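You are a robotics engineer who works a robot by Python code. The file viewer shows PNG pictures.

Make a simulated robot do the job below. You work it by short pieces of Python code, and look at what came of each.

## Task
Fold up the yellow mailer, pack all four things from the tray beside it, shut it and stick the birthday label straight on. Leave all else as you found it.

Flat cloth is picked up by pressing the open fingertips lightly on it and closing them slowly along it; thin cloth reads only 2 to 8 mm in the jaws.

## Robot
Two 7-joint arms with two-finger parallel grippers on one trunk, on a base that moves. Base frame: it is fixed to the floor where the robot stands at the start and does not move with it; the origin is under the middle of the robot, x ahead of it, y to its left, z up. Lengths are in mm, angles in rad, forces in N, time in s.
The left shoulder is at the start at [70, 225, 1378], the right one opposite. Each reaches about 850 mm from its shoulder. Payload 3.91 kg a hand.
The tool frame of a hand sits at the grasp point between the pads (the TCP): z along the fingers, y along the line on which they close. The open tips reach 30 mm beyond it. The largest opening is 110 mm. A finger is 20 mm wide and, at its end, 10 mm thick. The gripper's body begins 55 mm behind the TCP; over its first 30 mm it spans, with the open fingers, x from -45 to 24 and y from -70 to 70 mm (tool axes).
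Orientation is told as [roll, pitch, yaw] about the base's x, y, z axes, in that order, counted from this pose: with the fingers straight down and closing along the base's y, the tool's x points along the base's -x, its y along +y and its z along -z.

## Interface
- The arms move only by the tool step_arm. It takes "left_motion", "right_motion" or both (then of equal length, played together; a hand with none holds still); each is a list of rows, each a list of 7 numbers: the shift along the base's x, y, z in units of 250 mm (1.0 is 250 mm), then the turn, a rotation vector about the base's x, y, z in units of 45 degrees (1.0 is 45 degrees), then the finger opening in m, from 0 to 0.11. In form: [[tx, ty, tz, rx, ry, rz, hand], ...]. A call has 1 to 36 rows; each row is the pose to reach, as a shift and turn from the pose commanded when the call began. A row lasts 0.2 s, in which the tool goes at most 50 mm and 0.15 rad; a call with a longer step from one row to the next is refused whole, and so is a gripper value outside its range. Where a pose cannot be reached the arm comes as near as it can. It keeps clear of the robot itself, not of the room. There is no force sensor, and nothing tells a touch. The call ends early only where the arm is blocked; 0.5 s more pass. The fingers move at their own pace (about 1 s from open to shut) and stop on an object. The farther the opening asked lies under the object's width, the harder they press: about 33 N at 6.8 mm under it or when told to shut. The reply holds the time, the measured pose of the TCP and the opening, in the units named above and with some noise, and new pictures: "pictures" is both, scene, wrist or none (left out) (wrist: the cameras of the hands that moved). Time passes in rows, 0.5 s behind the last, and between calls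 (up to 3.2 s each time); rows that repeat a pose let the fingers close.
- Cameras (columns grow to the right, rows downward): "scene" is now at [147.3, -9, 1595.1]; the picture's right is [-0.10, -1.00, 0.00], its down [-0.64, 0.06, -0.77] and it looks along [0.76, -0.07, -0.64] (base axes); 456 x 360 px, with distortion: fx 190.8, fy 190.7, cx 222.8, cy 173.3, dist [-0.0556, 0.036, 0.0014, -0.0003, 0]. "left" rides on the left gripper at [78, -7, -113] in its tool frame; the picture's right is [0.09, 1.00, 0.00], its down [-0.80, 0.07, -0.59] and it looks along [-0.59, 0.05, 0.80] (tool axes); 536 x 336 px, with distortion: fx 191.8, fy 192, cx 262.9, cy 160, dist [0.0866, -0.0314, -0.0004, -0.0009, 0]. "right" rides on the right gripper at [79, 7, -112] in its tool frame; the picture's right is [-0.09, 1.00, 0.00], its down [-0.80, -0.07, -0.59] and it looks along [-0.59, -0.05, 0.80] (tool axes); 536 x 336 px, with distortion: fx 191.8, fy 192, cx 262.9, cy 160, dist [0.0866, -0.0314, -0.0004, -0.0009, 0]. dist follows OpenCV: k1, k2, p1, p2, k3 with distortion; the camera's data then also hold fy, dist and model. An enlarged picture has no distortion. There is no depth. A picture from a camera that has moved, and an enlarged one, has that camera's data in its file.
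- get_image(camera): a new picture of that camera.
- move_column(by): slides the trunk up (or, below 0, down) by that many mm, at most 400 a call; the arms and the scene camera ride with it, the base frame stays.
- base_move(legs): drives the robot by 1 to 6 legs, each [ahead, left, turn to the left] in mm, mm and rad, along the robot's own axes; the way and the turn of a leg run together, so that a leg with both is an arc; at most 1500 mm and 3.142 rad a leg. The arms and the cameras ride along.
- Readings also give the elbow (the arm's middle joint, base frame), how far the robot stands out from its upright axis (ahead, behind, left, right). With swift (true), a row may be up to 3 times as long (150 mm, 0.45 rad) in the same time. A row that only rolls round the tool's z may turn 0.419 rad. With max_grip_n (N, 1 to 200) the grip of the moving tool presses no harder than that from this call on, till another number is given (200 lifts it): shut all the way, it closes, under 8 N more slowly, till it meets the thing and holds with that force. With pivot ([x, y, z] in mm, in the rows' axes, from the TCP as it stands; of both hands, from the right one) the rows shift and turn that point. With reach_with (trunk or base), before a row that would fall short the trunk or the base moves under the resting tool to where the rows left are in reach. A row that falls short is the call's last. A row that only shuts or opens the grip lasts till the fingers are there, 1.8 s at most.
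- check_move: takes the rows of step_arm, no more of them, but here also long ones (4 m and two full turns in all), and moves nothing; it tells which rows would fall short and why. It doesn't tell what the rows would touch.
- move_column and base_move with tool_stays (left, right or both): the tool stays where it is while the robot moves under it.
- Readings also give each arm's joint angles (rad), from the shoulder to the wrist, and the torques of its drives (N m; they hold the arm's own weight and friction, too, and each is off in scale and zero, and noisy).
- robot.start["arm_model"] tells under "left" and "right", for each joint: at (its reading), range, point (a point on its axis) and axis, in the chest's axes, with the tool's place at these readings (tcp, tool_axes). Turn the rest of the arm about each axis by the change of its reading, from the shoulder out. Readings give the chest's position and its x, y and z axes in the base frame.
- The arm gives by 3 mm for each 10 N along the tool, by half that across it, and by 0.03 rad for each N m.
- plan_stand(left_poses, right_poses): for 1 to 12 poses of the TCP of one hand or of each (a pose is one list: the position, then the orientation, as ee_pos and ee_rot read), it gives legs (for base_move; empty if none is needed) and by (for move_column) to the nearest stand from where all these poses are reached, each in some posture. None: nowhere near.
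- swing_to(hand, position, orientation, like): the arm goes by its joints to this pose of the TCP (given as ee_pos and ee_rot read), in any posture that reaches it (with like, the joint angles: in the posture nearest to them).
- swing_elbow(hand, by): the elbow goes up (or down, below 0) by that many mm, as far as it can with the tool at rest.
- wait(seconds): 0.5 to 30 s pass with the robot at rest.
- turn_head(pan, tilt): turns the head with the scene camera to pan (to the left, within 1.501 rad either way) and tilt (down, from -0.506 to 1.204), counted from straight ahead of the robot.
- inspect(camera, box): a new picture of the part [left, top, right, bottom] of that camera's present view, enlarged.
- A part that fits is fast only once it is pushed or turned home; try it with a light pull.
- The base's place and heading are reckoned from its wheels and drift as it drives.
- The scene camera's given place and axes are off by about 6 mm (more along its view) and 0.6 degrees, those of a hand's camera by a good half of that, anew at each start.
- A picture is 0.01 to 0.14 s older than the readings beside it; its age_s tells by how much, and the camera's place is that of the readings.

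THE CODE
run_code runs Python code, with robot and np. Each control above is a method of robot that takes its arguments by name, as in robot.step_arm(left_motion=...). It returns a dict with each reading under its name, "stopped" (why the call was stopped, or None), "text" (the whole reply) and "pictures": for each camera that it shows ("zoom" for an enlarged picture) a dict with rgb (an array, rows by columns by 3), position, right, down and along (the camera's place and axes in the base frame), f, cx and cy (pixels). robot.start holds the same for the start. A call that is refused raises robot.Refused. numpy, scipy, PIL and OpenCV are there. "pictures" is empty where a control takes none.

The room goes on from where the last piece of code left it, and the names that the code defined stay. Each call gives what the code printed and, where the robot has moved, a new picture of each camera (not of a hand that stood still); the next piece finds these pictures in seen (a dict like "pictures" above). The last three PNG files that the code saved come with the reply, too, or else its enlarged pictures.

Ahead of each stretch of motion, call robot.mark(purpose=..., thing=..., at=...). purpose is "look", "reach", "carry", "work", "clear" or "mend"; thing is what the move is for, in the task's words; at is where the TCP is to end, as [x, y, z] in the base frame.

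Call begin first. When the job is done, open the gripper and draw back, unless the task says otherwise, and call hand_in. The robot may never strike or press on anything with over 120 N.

Request:
begin()

```text
The code runs in /workdir/runs/start0.
t: 0.0
left_ee_pos: [548.5, 177.8, 1110.0]
left_ee_rot: [-0.001, 0.001, 0.001]
left_opening: 110.1
left_joint angles: [1.689, 0.571, -1.756, 1.426, -1.463, 0.113, 2.424]
left_joint torques: [17.08, -0.9, 9.43, 1.0, 0.05, -0.14, 0.09]
left_elbow: [332.3, 367.0, 1406.7]
right_ee_pos: [535.8, -218.2, 1047.9]
right_ee_rot: [-0.001, 0.001, 0.0]
right_opening: 109.9
right_joint angles: [1.443, 0.691, -1.583, 1.431, -1.463, -0.087, 2.307]
right_joint torques: [19.58, 1.2, 7.47, 0.4, 0.06, 0.16, -0.1]
right_elbow: [312.8, -401.3, 1347.0]
trunk travel left (down, up): [-873.0, 67.0]
robot x, y, heading: [-0.8, -1.3, 0.004]
stands out: [601.0, 265.0, 444.0, 469.0]
chest position: [6.8, -0.7, 1376.9]
chest axes: [[1.0, 0.0, -0.005], [0.0, 1.0, 0.0002], [0.005, -0.0002, 1.0]]
head pan, tilt: [-0.096, 0.693]
at 0 s; pictures: scene, right, left
```

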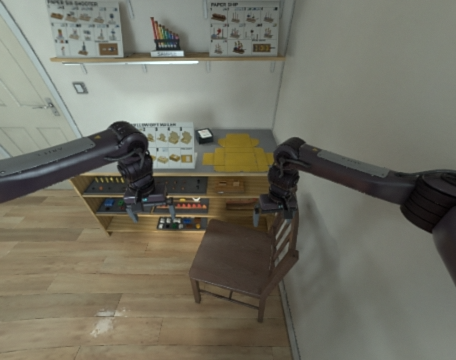

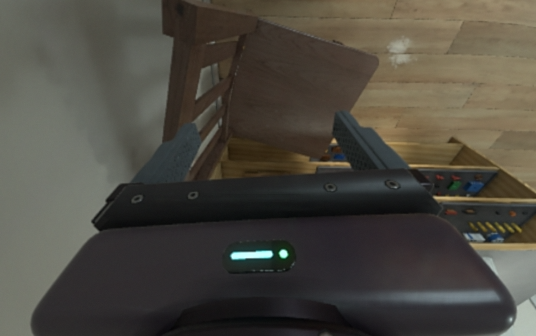

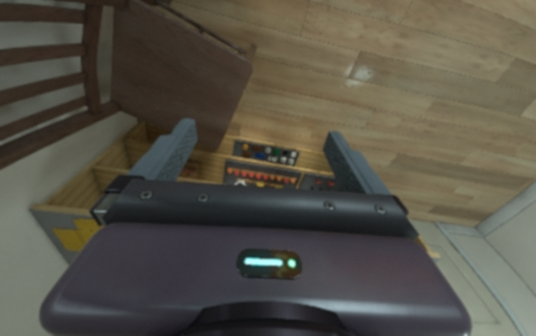

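```python
import json
from PIL import Image
print(robot.start.keys())
for k,v in robot.start.items():
    if k not in('pictures','text'): print(k, v)
p=robot.start['pictures']['scene']; print({k:v for k,v in p.items() if k!='rgb'})
r=robot.inspect(camera='scene', box=[130,105,290,205])
print(r['text'])
r2=robot.inspect(camera='scene', box=[190,115,280,180])
r3=robot.inspect(camera='scene', box=[120,115,210,180])
```

```text
dict_keys(['stopped', 'text', 't', 'left_ee_pos', 'left_ee_rot', 'left_opening', 'left_joint angles', 'left_joint torques', 'left_elbow', 'right_ee_pos', 'right_ee_rot', 'right_opening', 'right_joint angles', 'right_joint torques', 'right_elbow', 'trunk travel left (down, up)', 'robot x, y, heading', 'stands out', 'chest position', 'chest axes', 'head pan, tilt', 'pictures', 'arm_model'])
stopped None
t 0.0
left_ee_pos [548.5, 177.8, 1110.0]
left_ee_rot [-0.001, 0.001, 0.001]
left_opening 110.1
left_joint angles [1.689, 0.571, -1.756, 1.426, -1.463, 0.113, 2.424]
left_joint torques [17.08, -0.9, 9.43, 1.0, 0.05, -0.14, 0.09]
left_elbow [332.3, 367.0, 1406.7]
right_ee_pos [535.8, -218.2, 1047.9]
right_ee_rot [-0.001, 0.001, 0.0]
right_opening 109.9
right_joint angles [1.443, 0.691, -1.583, 1.431, -1.463, -0.087, 2.307]
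right_joint torques [19.58, 1.2, 7.47, 0.4, 0.06, 0.16, -0.1]
right_elbow [312.8, -401.3, 1347.0]
trunk travel left (down, up) [-873.0, 67.0]
robot x, y, heading [-0.8, -1.3, 0.004]
stands out [601.0, 265.0, 444.0, 469.0]
chest position [6.8, -0.7, 1376.9]
chest axes [[1.0, 0.0, -0.005], [0.0, 1.0, 0.0002], [0.005, -0.0002, 1.0]]
head pan, tilt [-0.096, 0.693]
arm_model {'left': {'at': [1.68913, 0.5702, -1.75598, 1.42611, -1.46241, 0.11275, 2.42391], 'range': [[-1.15192, 2.96706], [-0.40143, 2.56563], [-2.56563, 2.56563], [0.03491, 2.51327], [-1.46608, 1.46608], [-2.00713, 2.00713], [-3.00197, 3.00197]], 'point': [[63.1, 155.3, 0.5], [63.1, 225.3, 0.5], [138.3, 273.9, 9.8], [324.7, 370.7, 29.2], [528.9, 172.6, 2.7], [535.9, 178.1, -71.7], [536.4, 178.1, -126.7]], 'axis': [[0.0, -1.0, 0.0002], [-0.123, 0.0002, 0.9924], [-0.8354, -0.5398, -0.1034], [0.0223, 0.1548, -0.9877], [-0.7475, -0.6534, -0.1193], [-0.6575, 0.7534, -0.0063], [-0.0093, 0.0003, 1.0]], 'slides': [False, False, False, False, False, False, False], 'tcp': [537.7, 178.1, -261.7], 'tool_axes': [[-1.0, 0.0001, -0.0093], [0.0001, 1.0, -0.0003], [0.0093, -0.0003, -1.0]]}, 'right': {'at': [1.44391, 0.69045, -1.58266, 1.43082, -1.46241, -0.08639, 2.30733], 'range': [[-1.15192, 2.96706], [-0.40143, 2.56563], [-2.56563, 2.56563], [0.03491, 2.51327], [-1.46608, 1.46608], [-2.00713, 2.00713], [-3.00197, 3.00197]], 'point': [[63.1, -154.7, 0.6], [63.1, -224.7, 0.6], [132.0, -282.0, -7.9], [305.3, -400.4, -29.3], [527.1, -222.9, -59.9], [523.4, -218.1, -134.6], [523.9, -218.2, -189.6]], 'axis': [[0.0, -1.0, 0.0002], [-0.1216, -0.0002, -0.9926], [0.7652, -0.637, -0.0936], [0.1291, 0.0094, 0.9916], [0.6698, -0.7382, -0.0802], [0.7409, 0.6715, 0.0063], [0.0088, -0.0004, -1.0]], 'slides': [False, False, False, False, False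, False, False], 'tcp': [525.1, -218.2, -324.6], 'tool_axes': [[-1.0, 0.0002, -0.0088], [0.0002, 1.0, -0.0004], [0.0088, -0.0004, -1.0]]}}
{'position': array([ 147.3,   -9. , 1595.1]), 'right': array([-9.630e-02, -9.954e-01,  3.000e-04]), 'down': array([-0.6391,  0.0617, -0.7666]), 'along': array([ 0.763 , -0.074 , -0.6421]), 'f': 190.8, 'cx': 222.8, 'cy': 173.3, 'fy': 190.7, 'dist': array([-0.0556,  0.036 ,  0.0014, -0.0003,  0.    ]), 'model': 'radial', 'age_s': 0.026}
2.81 times; it has an f, cx and cy of its own
at 0 s; pictures: 002_zoom.png, 003_zoom.png, 004_zoom.png
```

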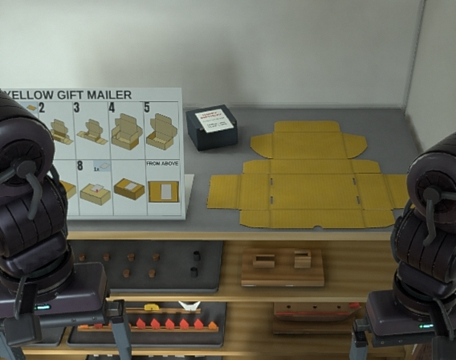

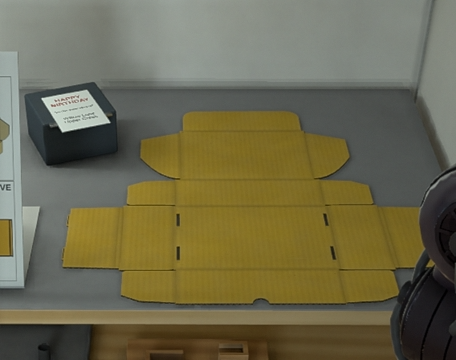

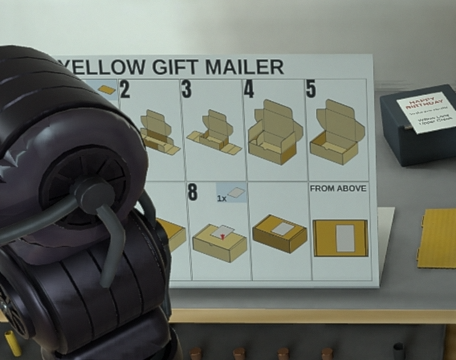

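```python
import cv2, os
def save(img,name,scale=1):
    im=Image.fromarray(np.asarray(img).astype(np.uint8))
    if scale!=1: im=im.resize((int(im.width*scale),int(im.height*scale)),Image.LANCZOS)
    im.save(name)
def zoom(cam,box,name=None,scale=2):
    r=robot.inspect(camera=cam,box=box)
    p=r['pictures']['zoom']
    if name: save(p['rgb'],name,scale)
    return p
a=zoom('scene',[60,90,200,200],'a.png')
b=zoom('scene',[170,170,320,330],'b.png')
save(robot.start['pictures']['scene']['rgb'],'c.png',3)
```

```text
at 0 s; pictures: a.png, b.png, c.png
```

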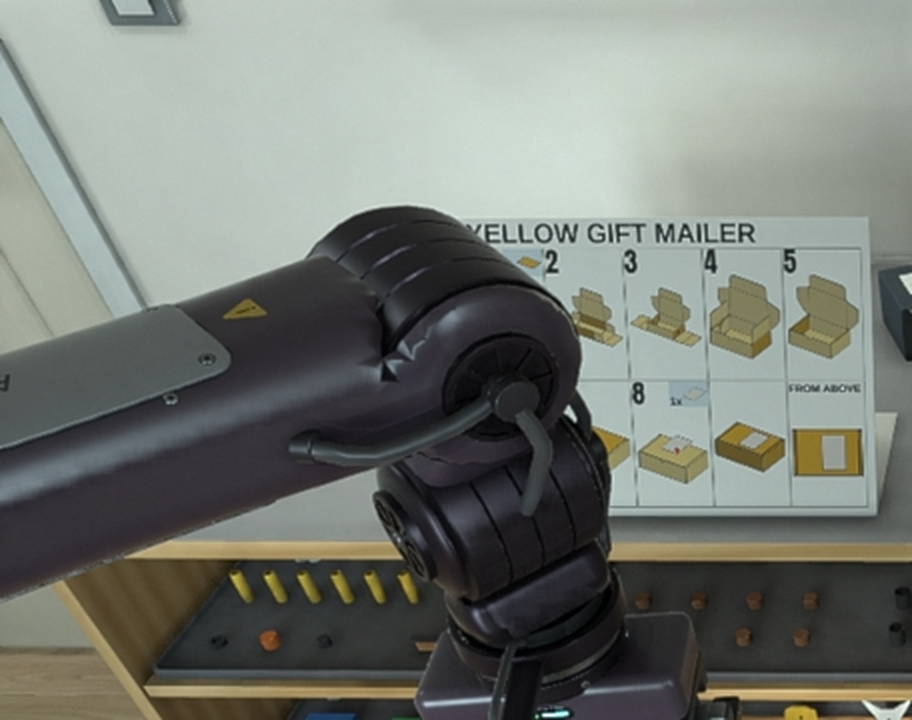

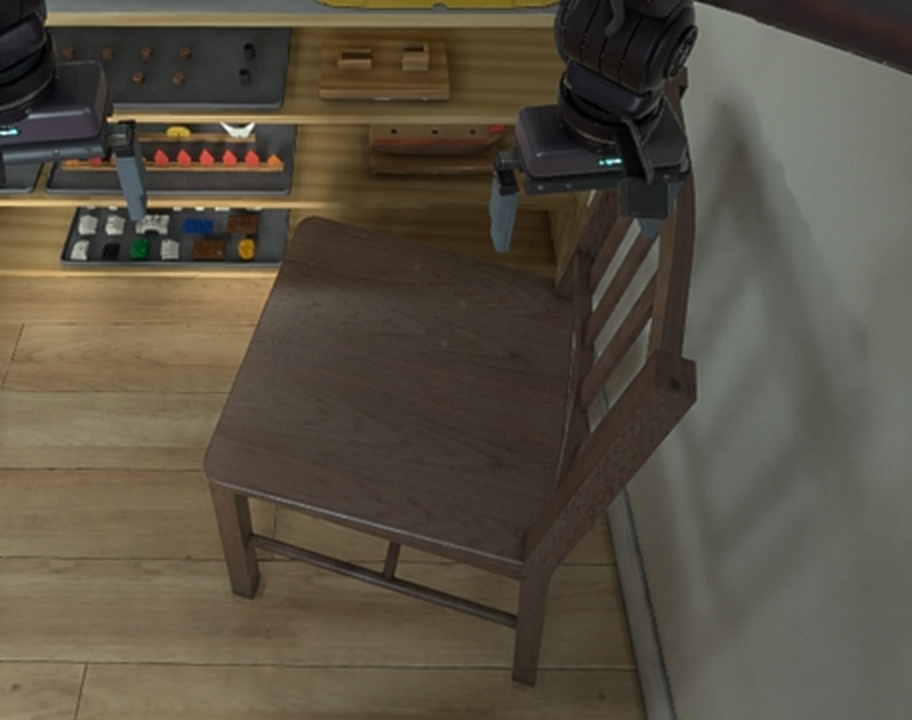

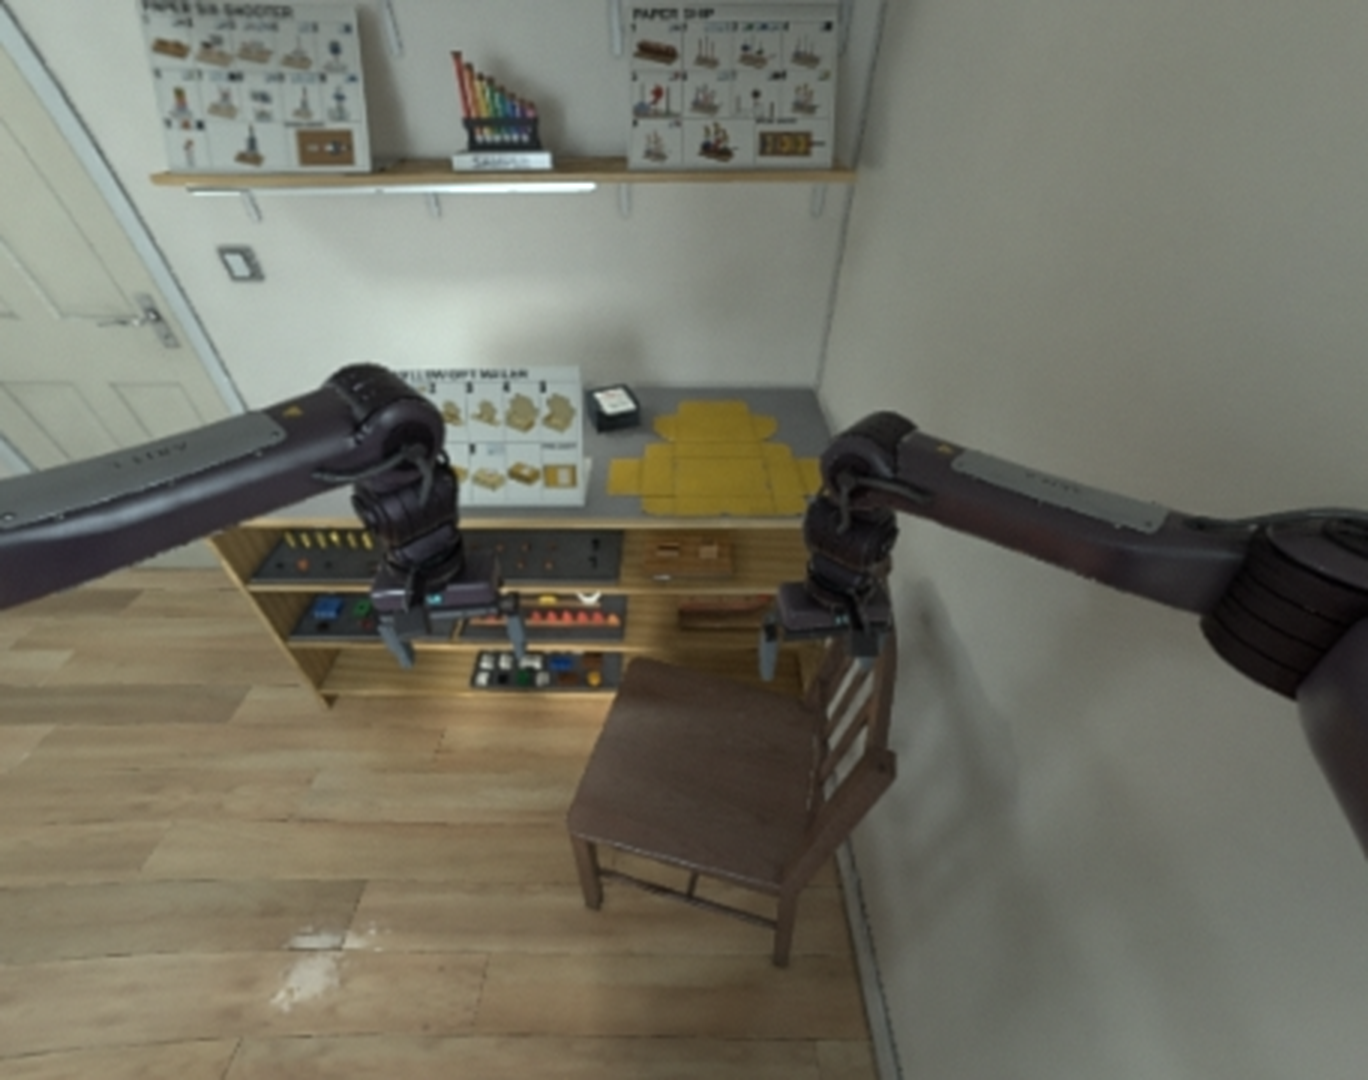

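```python
def ray(p,u,v):
    f=p['f']; fy=p.get('fy',f)
    if p.get('dist') is not None and np.any(np.array(p['dist'])!=0):
        K=np.array([[f,0,p['cx']],[0,fy,p['cy']],[0,0,1.]])
        xy=cv2.undistortPointsIter(np.array([[[u,v]]],float),K,np.array(p['dist'],float),None,None,(3,100,1e-9))[0,0]
    else: xy=[(u-p['cx'])/f,(v-p['cy'])/fy]
    d=xy[0]*np.array(p['right'])+xy[1]*np.array(p['down'])+np.array(p['along'])
    return np.array(p['position'],float), d/np.linalg.norm(d)
def onz(p,u,v,z):
    o,d=ray(p,u,v); return o+d*(z-o[2])/d[2]
def onplane(p,u,v,pt,n):
    o,d=ray(p,u,v); n=np.array(n,float); return o+d*np.dot(np.array(pt)-o,n)/np.dot(d,n)
def proj(p,X):
    X=np.atleast_2d(np.array(X,float))-p['position']
    c=np.stack([X@p['right'],X@p['down'],X@p['along']],1)
    x=c[:,0]/c[:,2]; y=c[:,1]/c[:,2]
    if p.get('dist') is not None:
        k1,k2,p1,p2,k3=p['dist']; r2=x*x+y*y; rad=1+k1*r2+k2*r2**2+k3*r2**3
        x,y=x*rad+2*p1*x*y+p2*(r2+2*x*x), y*rad+p1*(r2+2*y*y)+2*p2*x*y
    return np.stack([x*p['f']+p['cx'],y*p.get('fy',p['f'])+p['cy']],1)
def tri(*obs):
    A=np.zeros((3,3));b=np.zeros(3);rs=[]
    for p,u,v in obs:
        o,d=ray(p,u,v); M=np.eye(3)-np.outer(d,d); A+=M;b+=M@o; rs.append((o,M))
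    X=np.linalg.solve(A,b); return X,[round(float(np.linalg.norm(M@(X-o))),1) for o,M in rs]
np.set_printoptions(precision=1,suppress=True)
S0=robot.start['pictures']['scene']
for n,(u,v) in dict(leg1=(593,908),leg2=(781,965),cnt=(328,706),cnt2=(600,698),wall1=(880,1075),wall2=(835,855)).items():
    print(n,onz(S0,u/3-.33,v/3-.33,0))
for z in (700,750,800,850,900):
    print(z,[onz(S0,u/3-.33,v/3-.33,z) for u,v in [(210,530),(800,517),(815,388),(610,495),(680,402)]])
for z in (430,450,470):
    print(z,[onz(S0,u/3-.33,v/3-.33,z) for u,v in [(570,820),(633,657),(785,885),(810,705)]])
for z in (850,900,950):
    print(z,[onz(S0,u/3-.33,v/3-.33,z) for u,v in [(885,765),(890,570)]])
```

```text
leg1 [606.8 132.   -0. ]
leg2 [ 452.5 -294.4    0. ]
cnt [1238.2  972.4    0. ]
cnt2 [1190.8  111.3    0. ]
wall1 [ 261.2 -450.     0. ]
wall2 [ 664.9 -489.4    0. ]
700 [array([1286., 1007.,  700.]), array([1195.1, -433.9,  700. ]), array([1865.5, -673.6,  700. ]), array([1329.1,   30.1,  700. ]), array([1807.4, -204.6,  700. ])]
750 [array([1222.4,  950.2,  750. ]), array([1136.6, -410.1,  750. ]), array([1769.5, -636.5,  750. ]), array([1263.1,   28. ,  750. ]), array([1714.7, -193.7,  750. ])]
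800 [array([1158.8,  893.5,  800. ]), array([1078. , -386.4,  800. ]), array([1673.5, -599.4,  800. ]), array([1197.1,   25.8,  800. ]), array([1622. , -182.7,  800. ])]
850 [array([1095.2,  836.7,  850. ]), array([1019.5, -362.7,  850. ]), array([1577.6, -562.3,  850. ]), array([1131.1,   23.6,  850. ]), array([1529.2, -171.8,  850. ])]
900 [array([1031.6,  780. ,  900. ]), array([ 961. , -338.9,  900. ]), array([1481.6, -525.1,  900. ]), array([1065. ,   21.4,  900. ]), array([1436.5, -160.9,  900. ])]
430 [array([638.8, 139.5, 430. ]), array([1018.4,   -3.2,  430. ]), array([ 485.5, -253.4,  430. ]), array([ 843.5, -402.1,  430. ])]
450 [array([630.4, 136.9, 450. ]), array([1003.5,   -3.3,  450. ]), array([ 479.7, -249.2,  450. ]), array([ 831.6, -395.4,  450. ])]
470 [array([621.9, 134.4, 470. ]), array([988.5,  -3.4, 470. ]), array([ 473.9, -245. ,  470. ]), array([ 819.6, -388.6,  470. ])]
850 [array([ 491.9, -336.3,  850. ]), array([ 852.7, -488.2,  850. ])]
900 [array([ 468.8, -314.4,  900. ]), array([ 805.4, -456. ,  900. ])]
950 [array([ 445.6, -292.4,  950. ]), array([ 758. , -423.9,  950. ])]
at 0 s; pictures: none, as the robot has not moved
```

```python
robot.mark(purpose='look',thing='free floor and the tray',at=[548,178,1110])
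r=robot.turn_head(pan=0.9,tilt=0.75)
print(r['text'])
S1=r['pictures']['scene']; save(S1['rgb'],'a.png',3)
```

```text
t: 1.7
left_ee_pos: [548.2, 177.7, 1110.2]
left_ee_rot: [-0.001, 0.003, 0.001]
left_opening: 110.1
left_joint angles: [1.689, 0.571, -1.756, 1.428, -1.464, 0.113, 2.424]
left_joint torques: [16.91, -1.03, 9.47, 1.12, 0.05, -0.14, 0.1]
left_elbow: [332.3, 367.0, 1406.7]
right_ee_pos: [536.3, -218.3, 1048.0]
right_ee_rot: [-0.001, 0.001, 0.0]
right_opening: 109.9
right_joint angles: [1.445, 0.689, -1.583, 1.428, -1.463, -0.086, 2.306]
right_joint torques: [19.03, 1.13, 6.69, 0.63, 0.06, 0.22, -0.12]
right_elbow: [312.5, -399.3, 1347.1]
trunk travel left (down, up): [-873.0, 67.0]
robot x, y, heading: [-0.8, -1.3, 0.004]
stands out: [601.0, 265.0, 444.0, 469.0]
chest position: [6.8, -0.7, 1376.9]
chest axes: [[1.0, 0.0, -0.005], [0.0, 1.0, 0.0002], [0.005, -0.0002, 1.0]]
head pan, tilt: [0.899, 0.75]
at 2 s; pictures: scene, a.png
```

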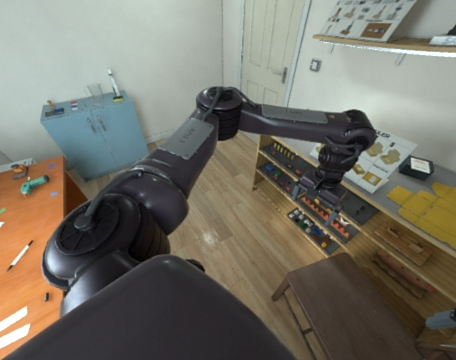

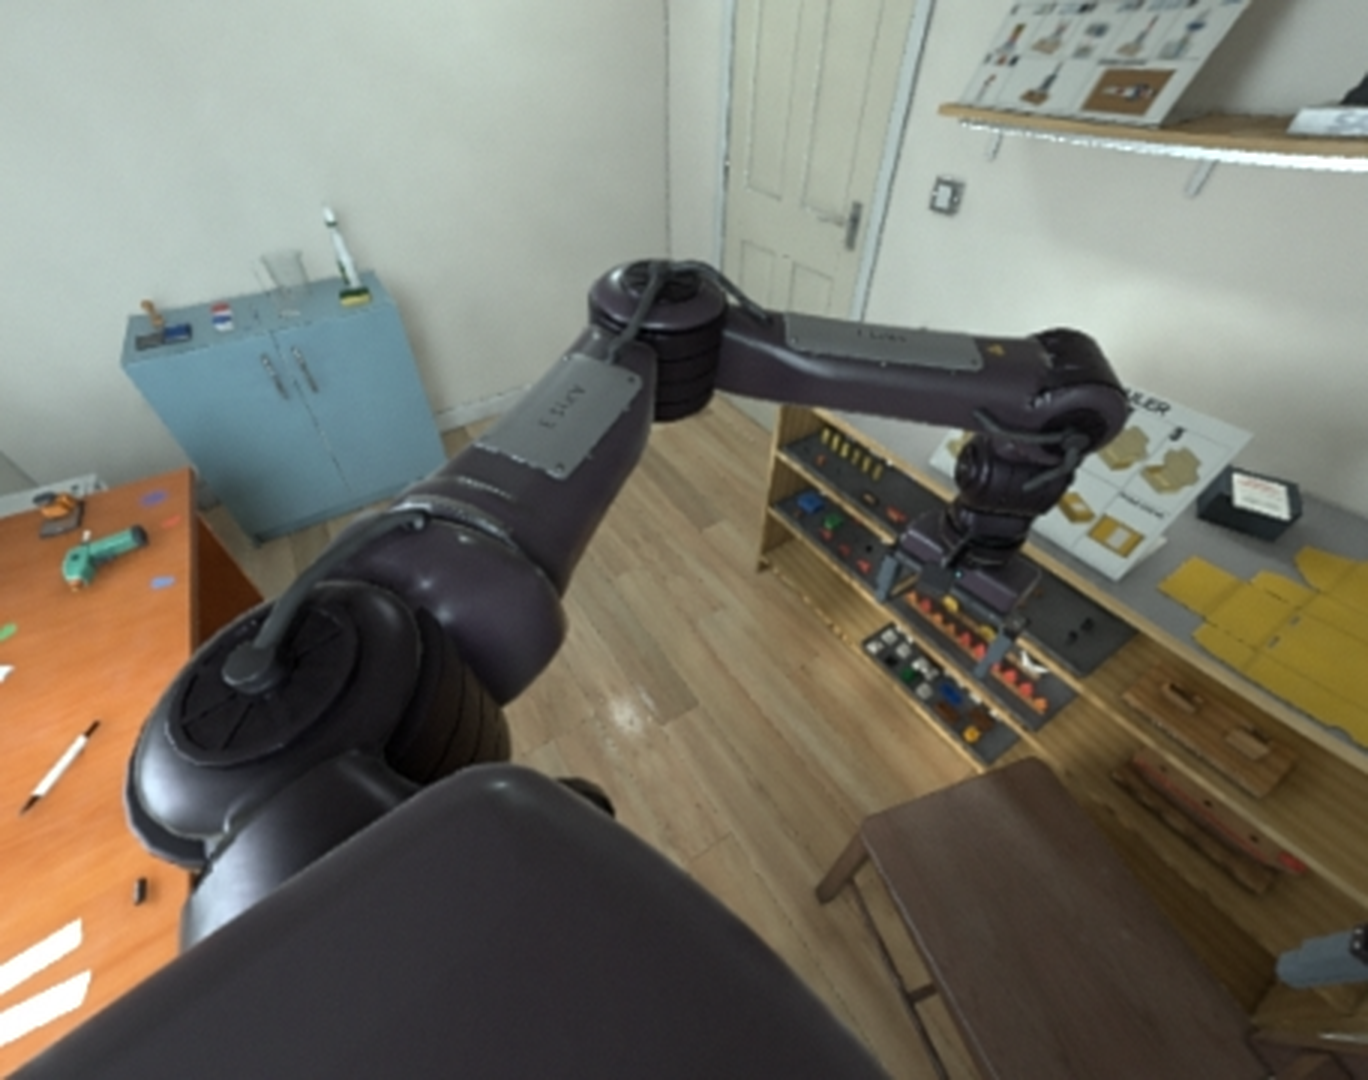

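```python
a=zoom('scene',[370,130,456,200],'a.png')
b=zoom('scene',[290,110,400,200],'b.png')
print(S1['position'])
for n,(u,v) in dict(leg1=(822,900),cnt=(760,570),blue1=(258,545),blue2=(447,462),wall=(530,392)).items():
    print(n,onz(S1,u/3-.33,v/3-.33,0))
for z in (720,760):
    print(z,[onz(S1,u/3-.33,v/3-.33,z) for u,v in [(190,470),(190,640),(185,940),(0,520)]])
print(tri((S0,680/3-.33,402/3-.33),(S1,1305/3-.33,548/3-.33)))
```

```text
[ 112.2   67.9 1590.2]
leg1 [620.8 127.9   0. ]
cnt [1260.5  979.2    0. ]
blue1 [-198.3 2316.3    0. ]
blue2 [ 611.1 2354.9    0. ]
wall [1211.4 2669.3    0. ]
720 [array([-140.1, 1705.7,  720. ]), array([-208. , 1102.2,  720. ]), array([-267.7,  575.5,  720. ]), array([-489.4, 1750. ,  720. ])]
760 [array([-128.5, 1630.4,  760. ]), array([-193.2, 1054.7,  760. ]), array([-250.2,  552.2,  760. ]), array([-461.7, 1672.6,  760. ])]
(array([-3647.7,   471.7,  3649.4]), [33.7, 33.7])
at 2 s; pictures: a.png, b.png
```

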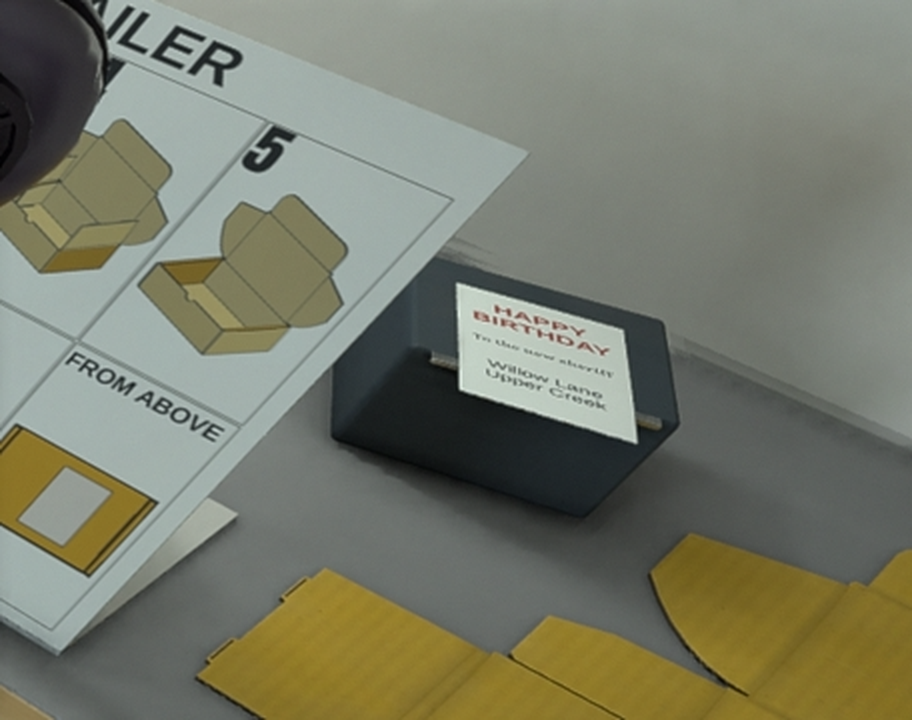

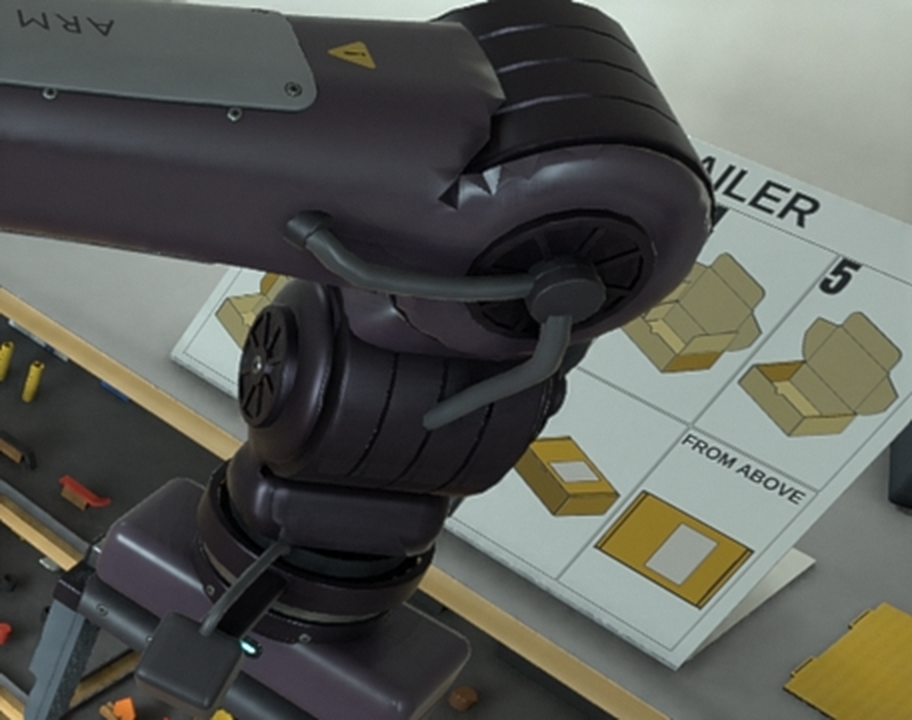

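```python
robot.mark(purpose='look',thing='chair in front of the counter',at=[536,-218,1048])
r=robot.turn_head(pan=-0.1,tilt=0.95)
S2=r['pictures']['scene']; save(S2['rgb'],'a.png',3)
R0=robot.get_image(camera='right')['pictures']['right']; save(R0['rgb'],'b.png',2.5)
L0=robot.get_image(camera='left')['pictures']['left']; save(L0['rgb'],'c.png',2.5)
```

```text
at 3 s; pictures: scene, a.png, b.png, c.png
```

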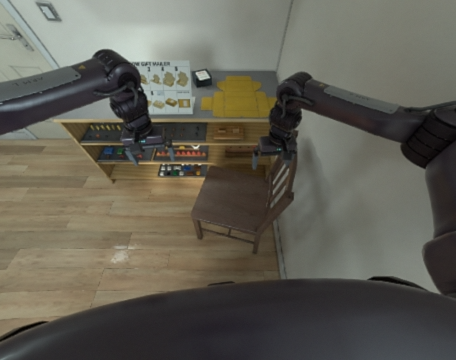

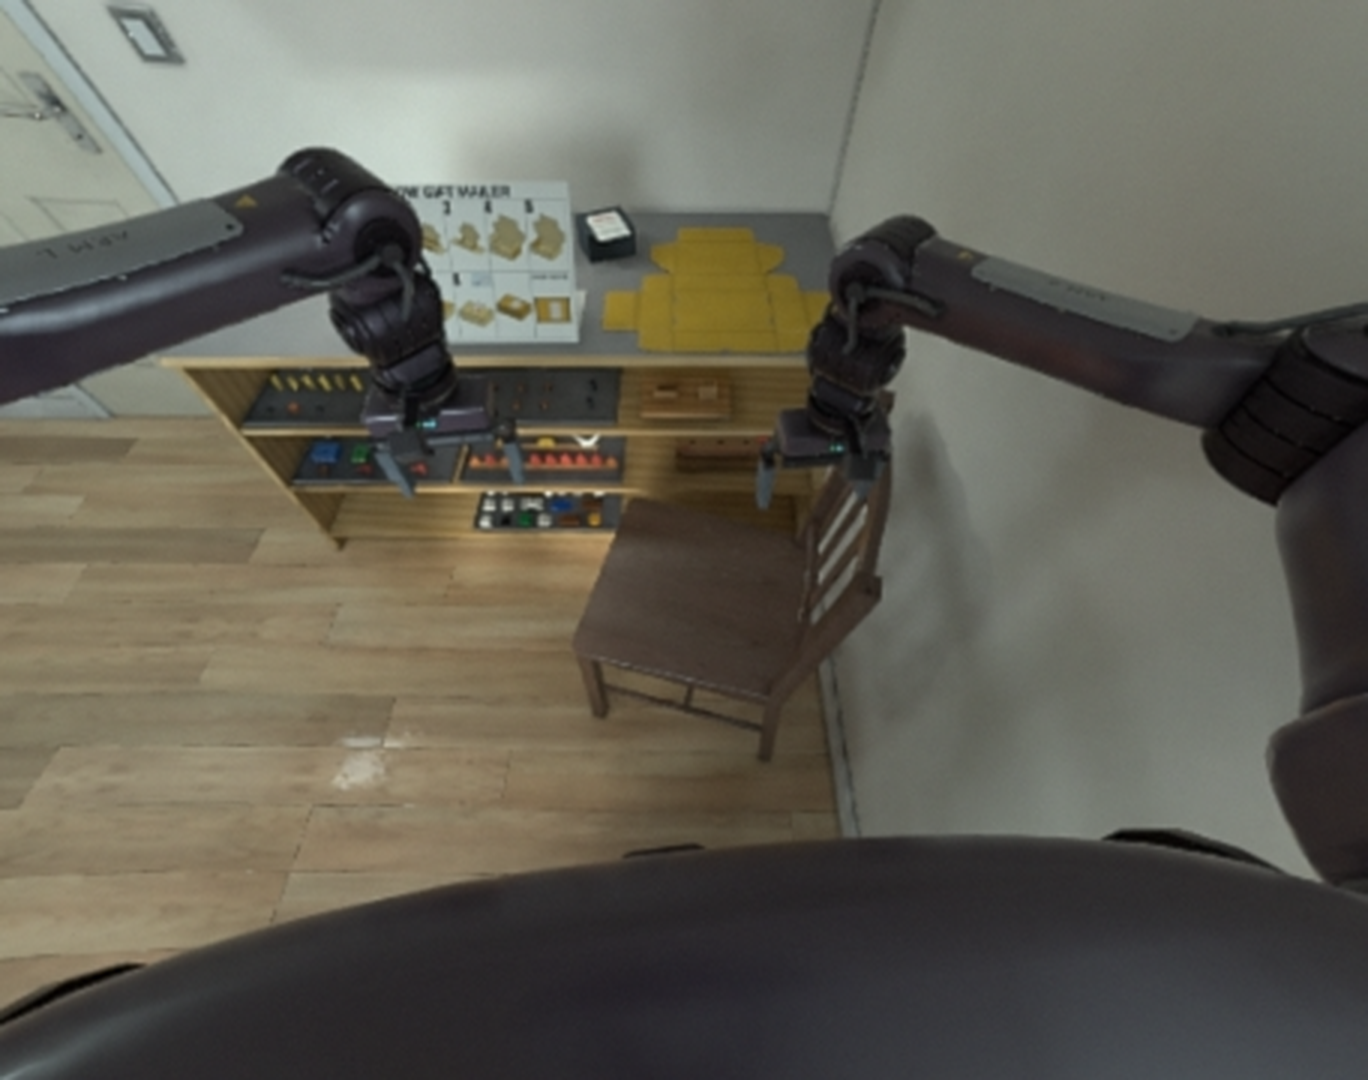

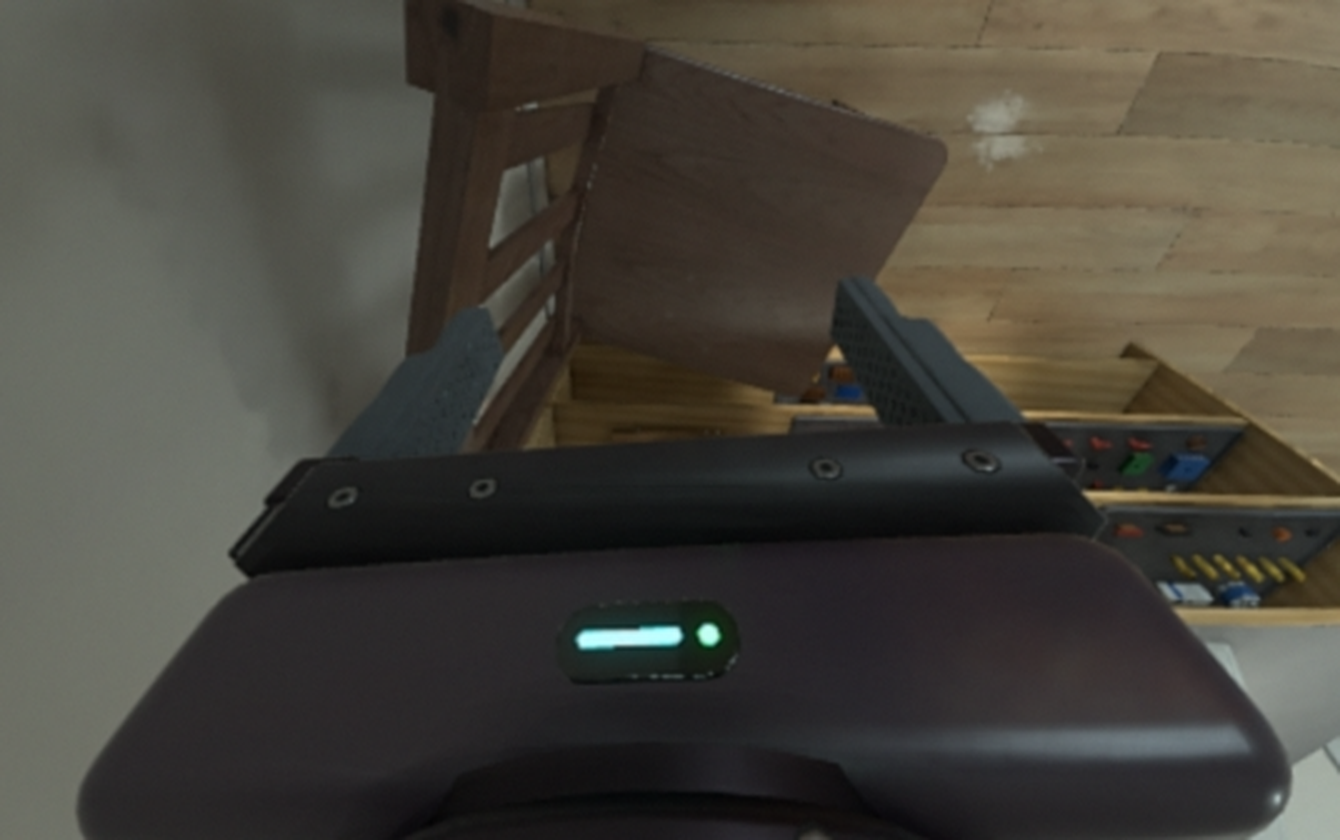

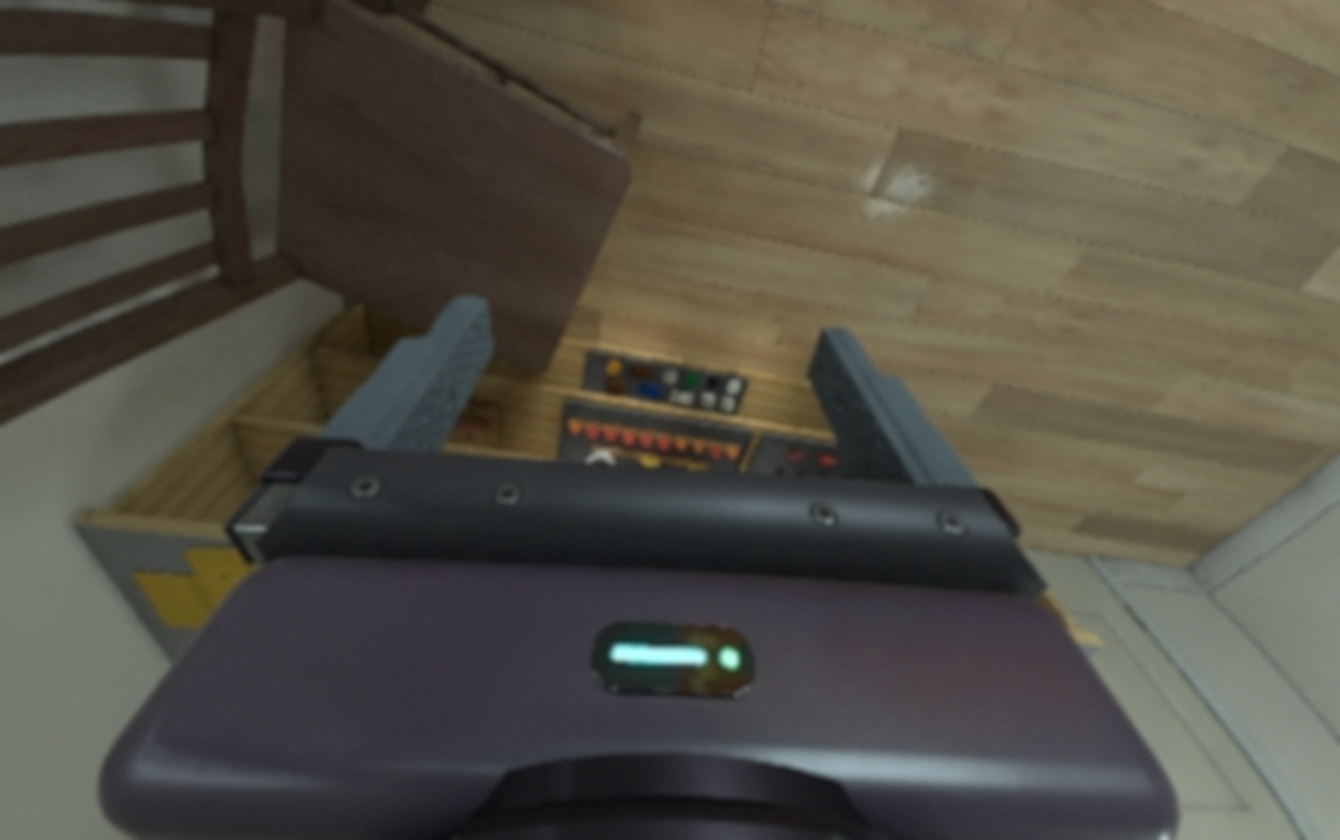

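```python
Za=zoom('scene',[180,150,310,260],'a.png',2.5)
Zb=zoom('right',[150,0,390,180],'b.png',2.5)
print(Za['rgb'].shape,Zb['rgb'].shape)
def P(p,u,v,s): return (p,(u+.5)/s-.5,(v+.5)/s-.5)
print('seat near front',tri(P(S2,573,648,3),P(R0,947,150,2.5),P(L0,632,165,2.5)))
print('seat far front',tri(P(S2,632,497,3),P(L0,545,375,2.5)))
print('post top bolt',tri(P(S2,871,590,3),P(R0,450,22,2.5)))
print('counter right front',tri(P(S2,805,360,3),P(L0,80,520,2.5)))
print('counter left front',tri(P(S2,160,360,3),P(L0,1100,643,2.5)))
```

```text
(360, 456, 3) (332, 536, 3)
seat near front (array([612.8, 143.7, 465.2]), [1.3, 5.6, 4.4])
seat far front (array([984.6,   0.6, 474.2]), [1.6, 1.6])
post top bolt (array([ 447.1, -286.8,  944.5]), [4.2, 4.2])
counter right front (array([ 879.1, -313.8,  933.7]), [13.6, 13.6])
counter left front (array([1269. , 1028.6,  758.4]), [7.5, 7.5])
at 3 s; pictures: a.png, b.png
```

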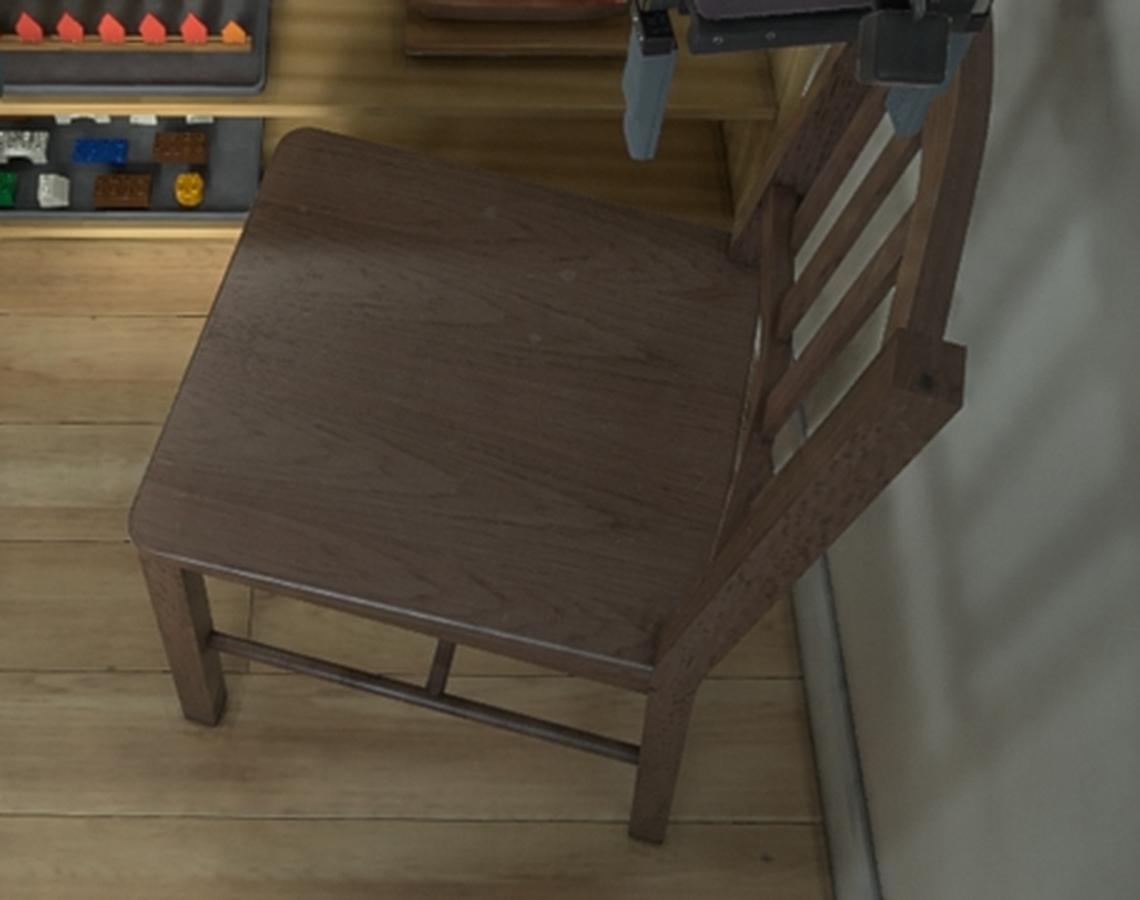

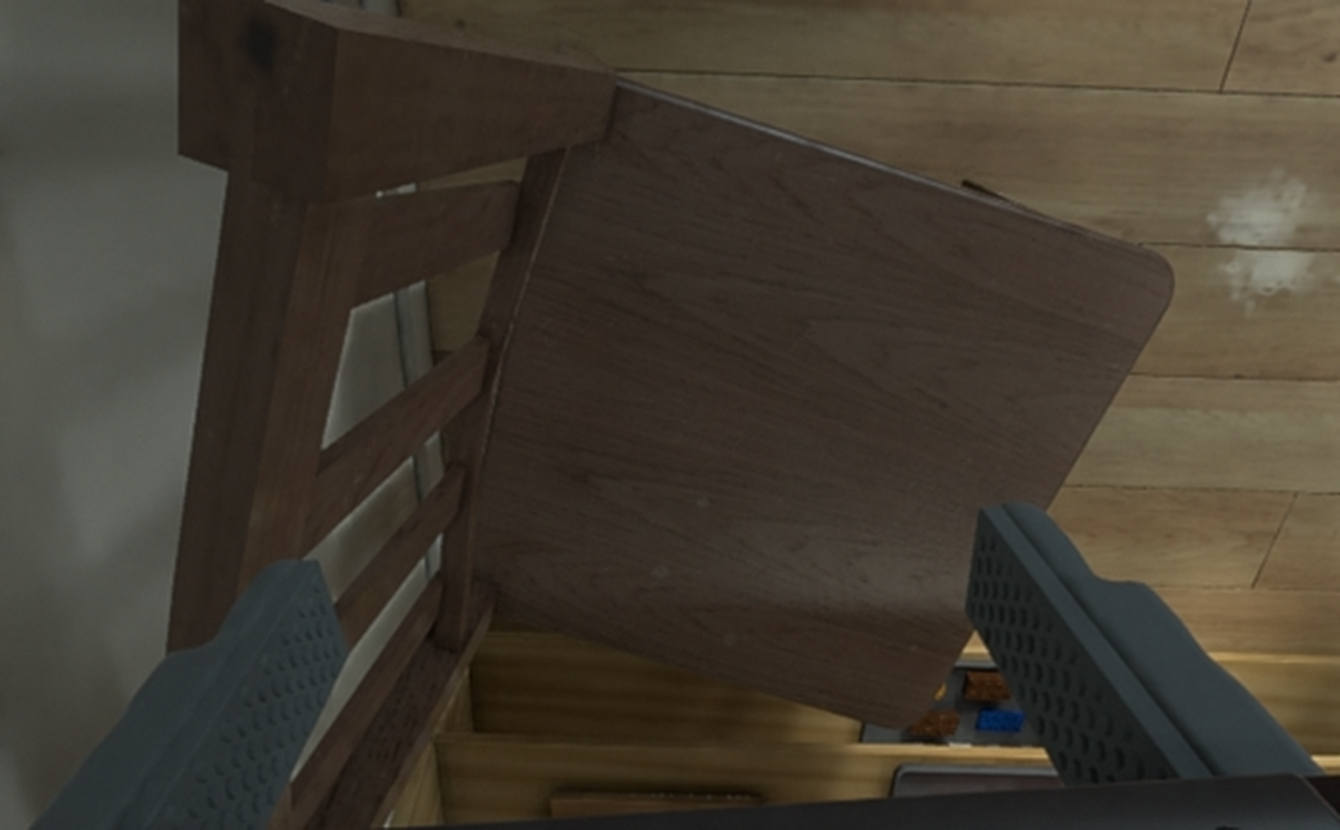

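```python
for n,a,b in [('spot1',(490,212),(730,640)),('spot2',(567,276),(660,571)),('spot3',(534,338),(702,501)),
  ('top back far',(966,346),(178,152)),('top front near',(893,383),(337,32)),('top front far',(903,328),(327,200)),('seat/post',(655,668),(617,75)),('seat front',(131,535),(1170,268))]:
    print(n,tri(P(Za,*a,2.5),P(Zb,*b,2.5)))
for a in [(185,718),(217,727),(225,700),(629,837),(662,843),(835,895),(795,610)]:
    print(a,onz(*P(Za,*a,2.5),0))
for a in [(131,535),(150,553),(655,668),(400,612),(290,135),(730,240),(200,320)]:
    print('seat',a,onz(*P(Za,*a,2.5),465))
```

```text
spot1 (array([ 860.7, -168. ,  490.4]), [3.8, 3.8])
spot2 (array([ 785.8, -221.5,  500.1]), [3.1, 3.1])
spot3 (array([ 730.4, -185.6,  500.8]), [3.0, 3.0])
top back far (array([ 463.3, -310.1,  940. ]), [3.7, 3.7])
top front near (array([ 446.9, -270.3,  942.8]), [2.7, 2.7])
top front far (array([ 473.1, -280.3,  946.6]), [4.0, 4.0])
seat/post (array([ 462.2, -226.1,  503.7]), [2.0, 2.0])
seat front (array([605.5, 139.5, 472.7]), [3.5, 3.5])
(185, 718) [611.3 151.2   0. ]
(217, 727) [599.3 119.3   0. ]
(225, 700) [625.5 110.3   0. ]
(629, 837) [ 456. -274.    0.]
(662, 843) [ 447.5 -304.7    0. ]
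(835, 895) [ 385.9 -458.7    0. ]
(795, 610) [ 661.5 -490.1    0. ]
seat (131, 535) [612.2 142.4 465. ]
seat (150, 553) [596.3 128.1 465. ]
seat (655, 668) [ 473.  -235.7  465. ]
seat (400, 612) [532.3 -55.9 465. ]
seat (290, 135) [983.9  -1.5 465. ]
seat (730, 240) [ 833.  -373.5  465. ]
seat (200, 320) [797.2  84.9 465. ]
at 3 s; pictures: none, as the robot has not moved
```

```python
from scipy.spatial.transform import Rotation as Rot
from scipy.optimize import least_squares
AM=robot.start['arm_model']
R_0=np.diag([-1.,1,-1])
def rpy2R(r): return Rot.from_euler('xyz',r).as_matrix()@R_0
def R2rpy(R): return Rot.from_matrix(R@R_0.T).as_euler('xyz')
def fk(h,q,allp=False):
    m=AM[h]; R=np.eye(3); t=np.zeros(3); pts=[]
    for i in range(7):
        a=np.array(m['axis'][i]); a=a/np.linalg.norm(a); p=np.array(m['point'][i])
        pts.append(R@p+t)
        Ri=Rot.from_rotvec(a*(q[i]-m['at'][i])).as_matrix()
        t=R@(p-Ri@p)+t; R=R@Ri
    P_=R@np.array(m['tcp'])+t; T=R@np.array(m['tool_axes']).T
    return (P_,T,np.array(pts)) if allp else (P_,T)
def chest(r): return np.array(r['chest position']),np.array(r['chest axes']).T
st=robot.start
for h in('left','right'):
    c,A=chest(st); p,T,pts=fk(h,st[h+'_joint angles'],True)
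    print(h,c+A@p,st[h+'_ee_pos'],R2rpy(A@T)*1000); print(c+pts@A.T)
    print(np.linalg.norm(np.diff(np.vstack([pts,p]),axis=0),axis=1))
    p,T,pts=fk(h,np.zeros(7),True); print('zero',p,T,pts)
r=robot.check_move(right_motion=[[0,0,0,0,-1.3,0,0.11]]); print(r['text']); print(r.keys())
```

```text
left [ 543.1  177.9 1112.5] [548.5, 177.8, 1110.0] [ 0.1 -3.6  1. ]
[[  69.9  154.6 1377.1]
 [  69.9  224.6 1377.1]
 [ 145.1  273.3 1386. ]
 [ 331.5  370.2 1404.5]
 [ 535.8  172.3 1376.9]
 [ 542.4  177.8 1302.5]
 [ 542.5  177.9 1247.5]]
[ 70.   90.  210.9 285.7  74.9  55.  135. ]
zero [  67.4  225.2 -849.5] [[-1.  0.  0.]
 [ 0.  1. -0.]
 [-0. -0. -1.]] [[  63.1  155.3    0.5]
 [  63.1  225.3    0.5]
 [  63.6  225.3  -89.5]
 [  84.6  225.3 -299.4]
 [  66.   225.2 -584.5]
 [  66.4  225.2 -659.5]
 [  66.7  225.1 -714.5]]
right [ 529.8 -219.3 1049.1] [535.8, -218.2, 1047.9] [-1.4 -2.6 -0.2]
[[  69.9 -155.4 1377.2]
 [  69.9 -225.4 1377.1]
 [ 138.7 -282.7 1368.2]
 [ 311.8 -401.2 1345.8]
 [ 533.5 -223.8 1313.8]
 [ 529.3 -219.  1239.1]
 [ 529.5 -219.2 1184.1]]
[ 70.   90.  211.  285.7  74.9  55.  135. ]
zero [  67.3 -224.8 -849.4] [[-1. -0.  0.]
 [-0.  1. -0.]
 [-0. -0. -1.]] [[  63.1 -154.7    0.6]
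 [  63.1 -224.7    0.6]
 [  63.5 -224.7  -89.4]
 [  84.5 -224.8 -299.3]
 [  66.  -224.8 -584.4]
 [  66.4 -224.9 -659.4]
 [  66.6 -224.8 -714.4]]
every row is in reach
dict_keys(['stopped', 'text', 'every row is in reach', 'pictures'])
at 3 s; pictures: scene
```

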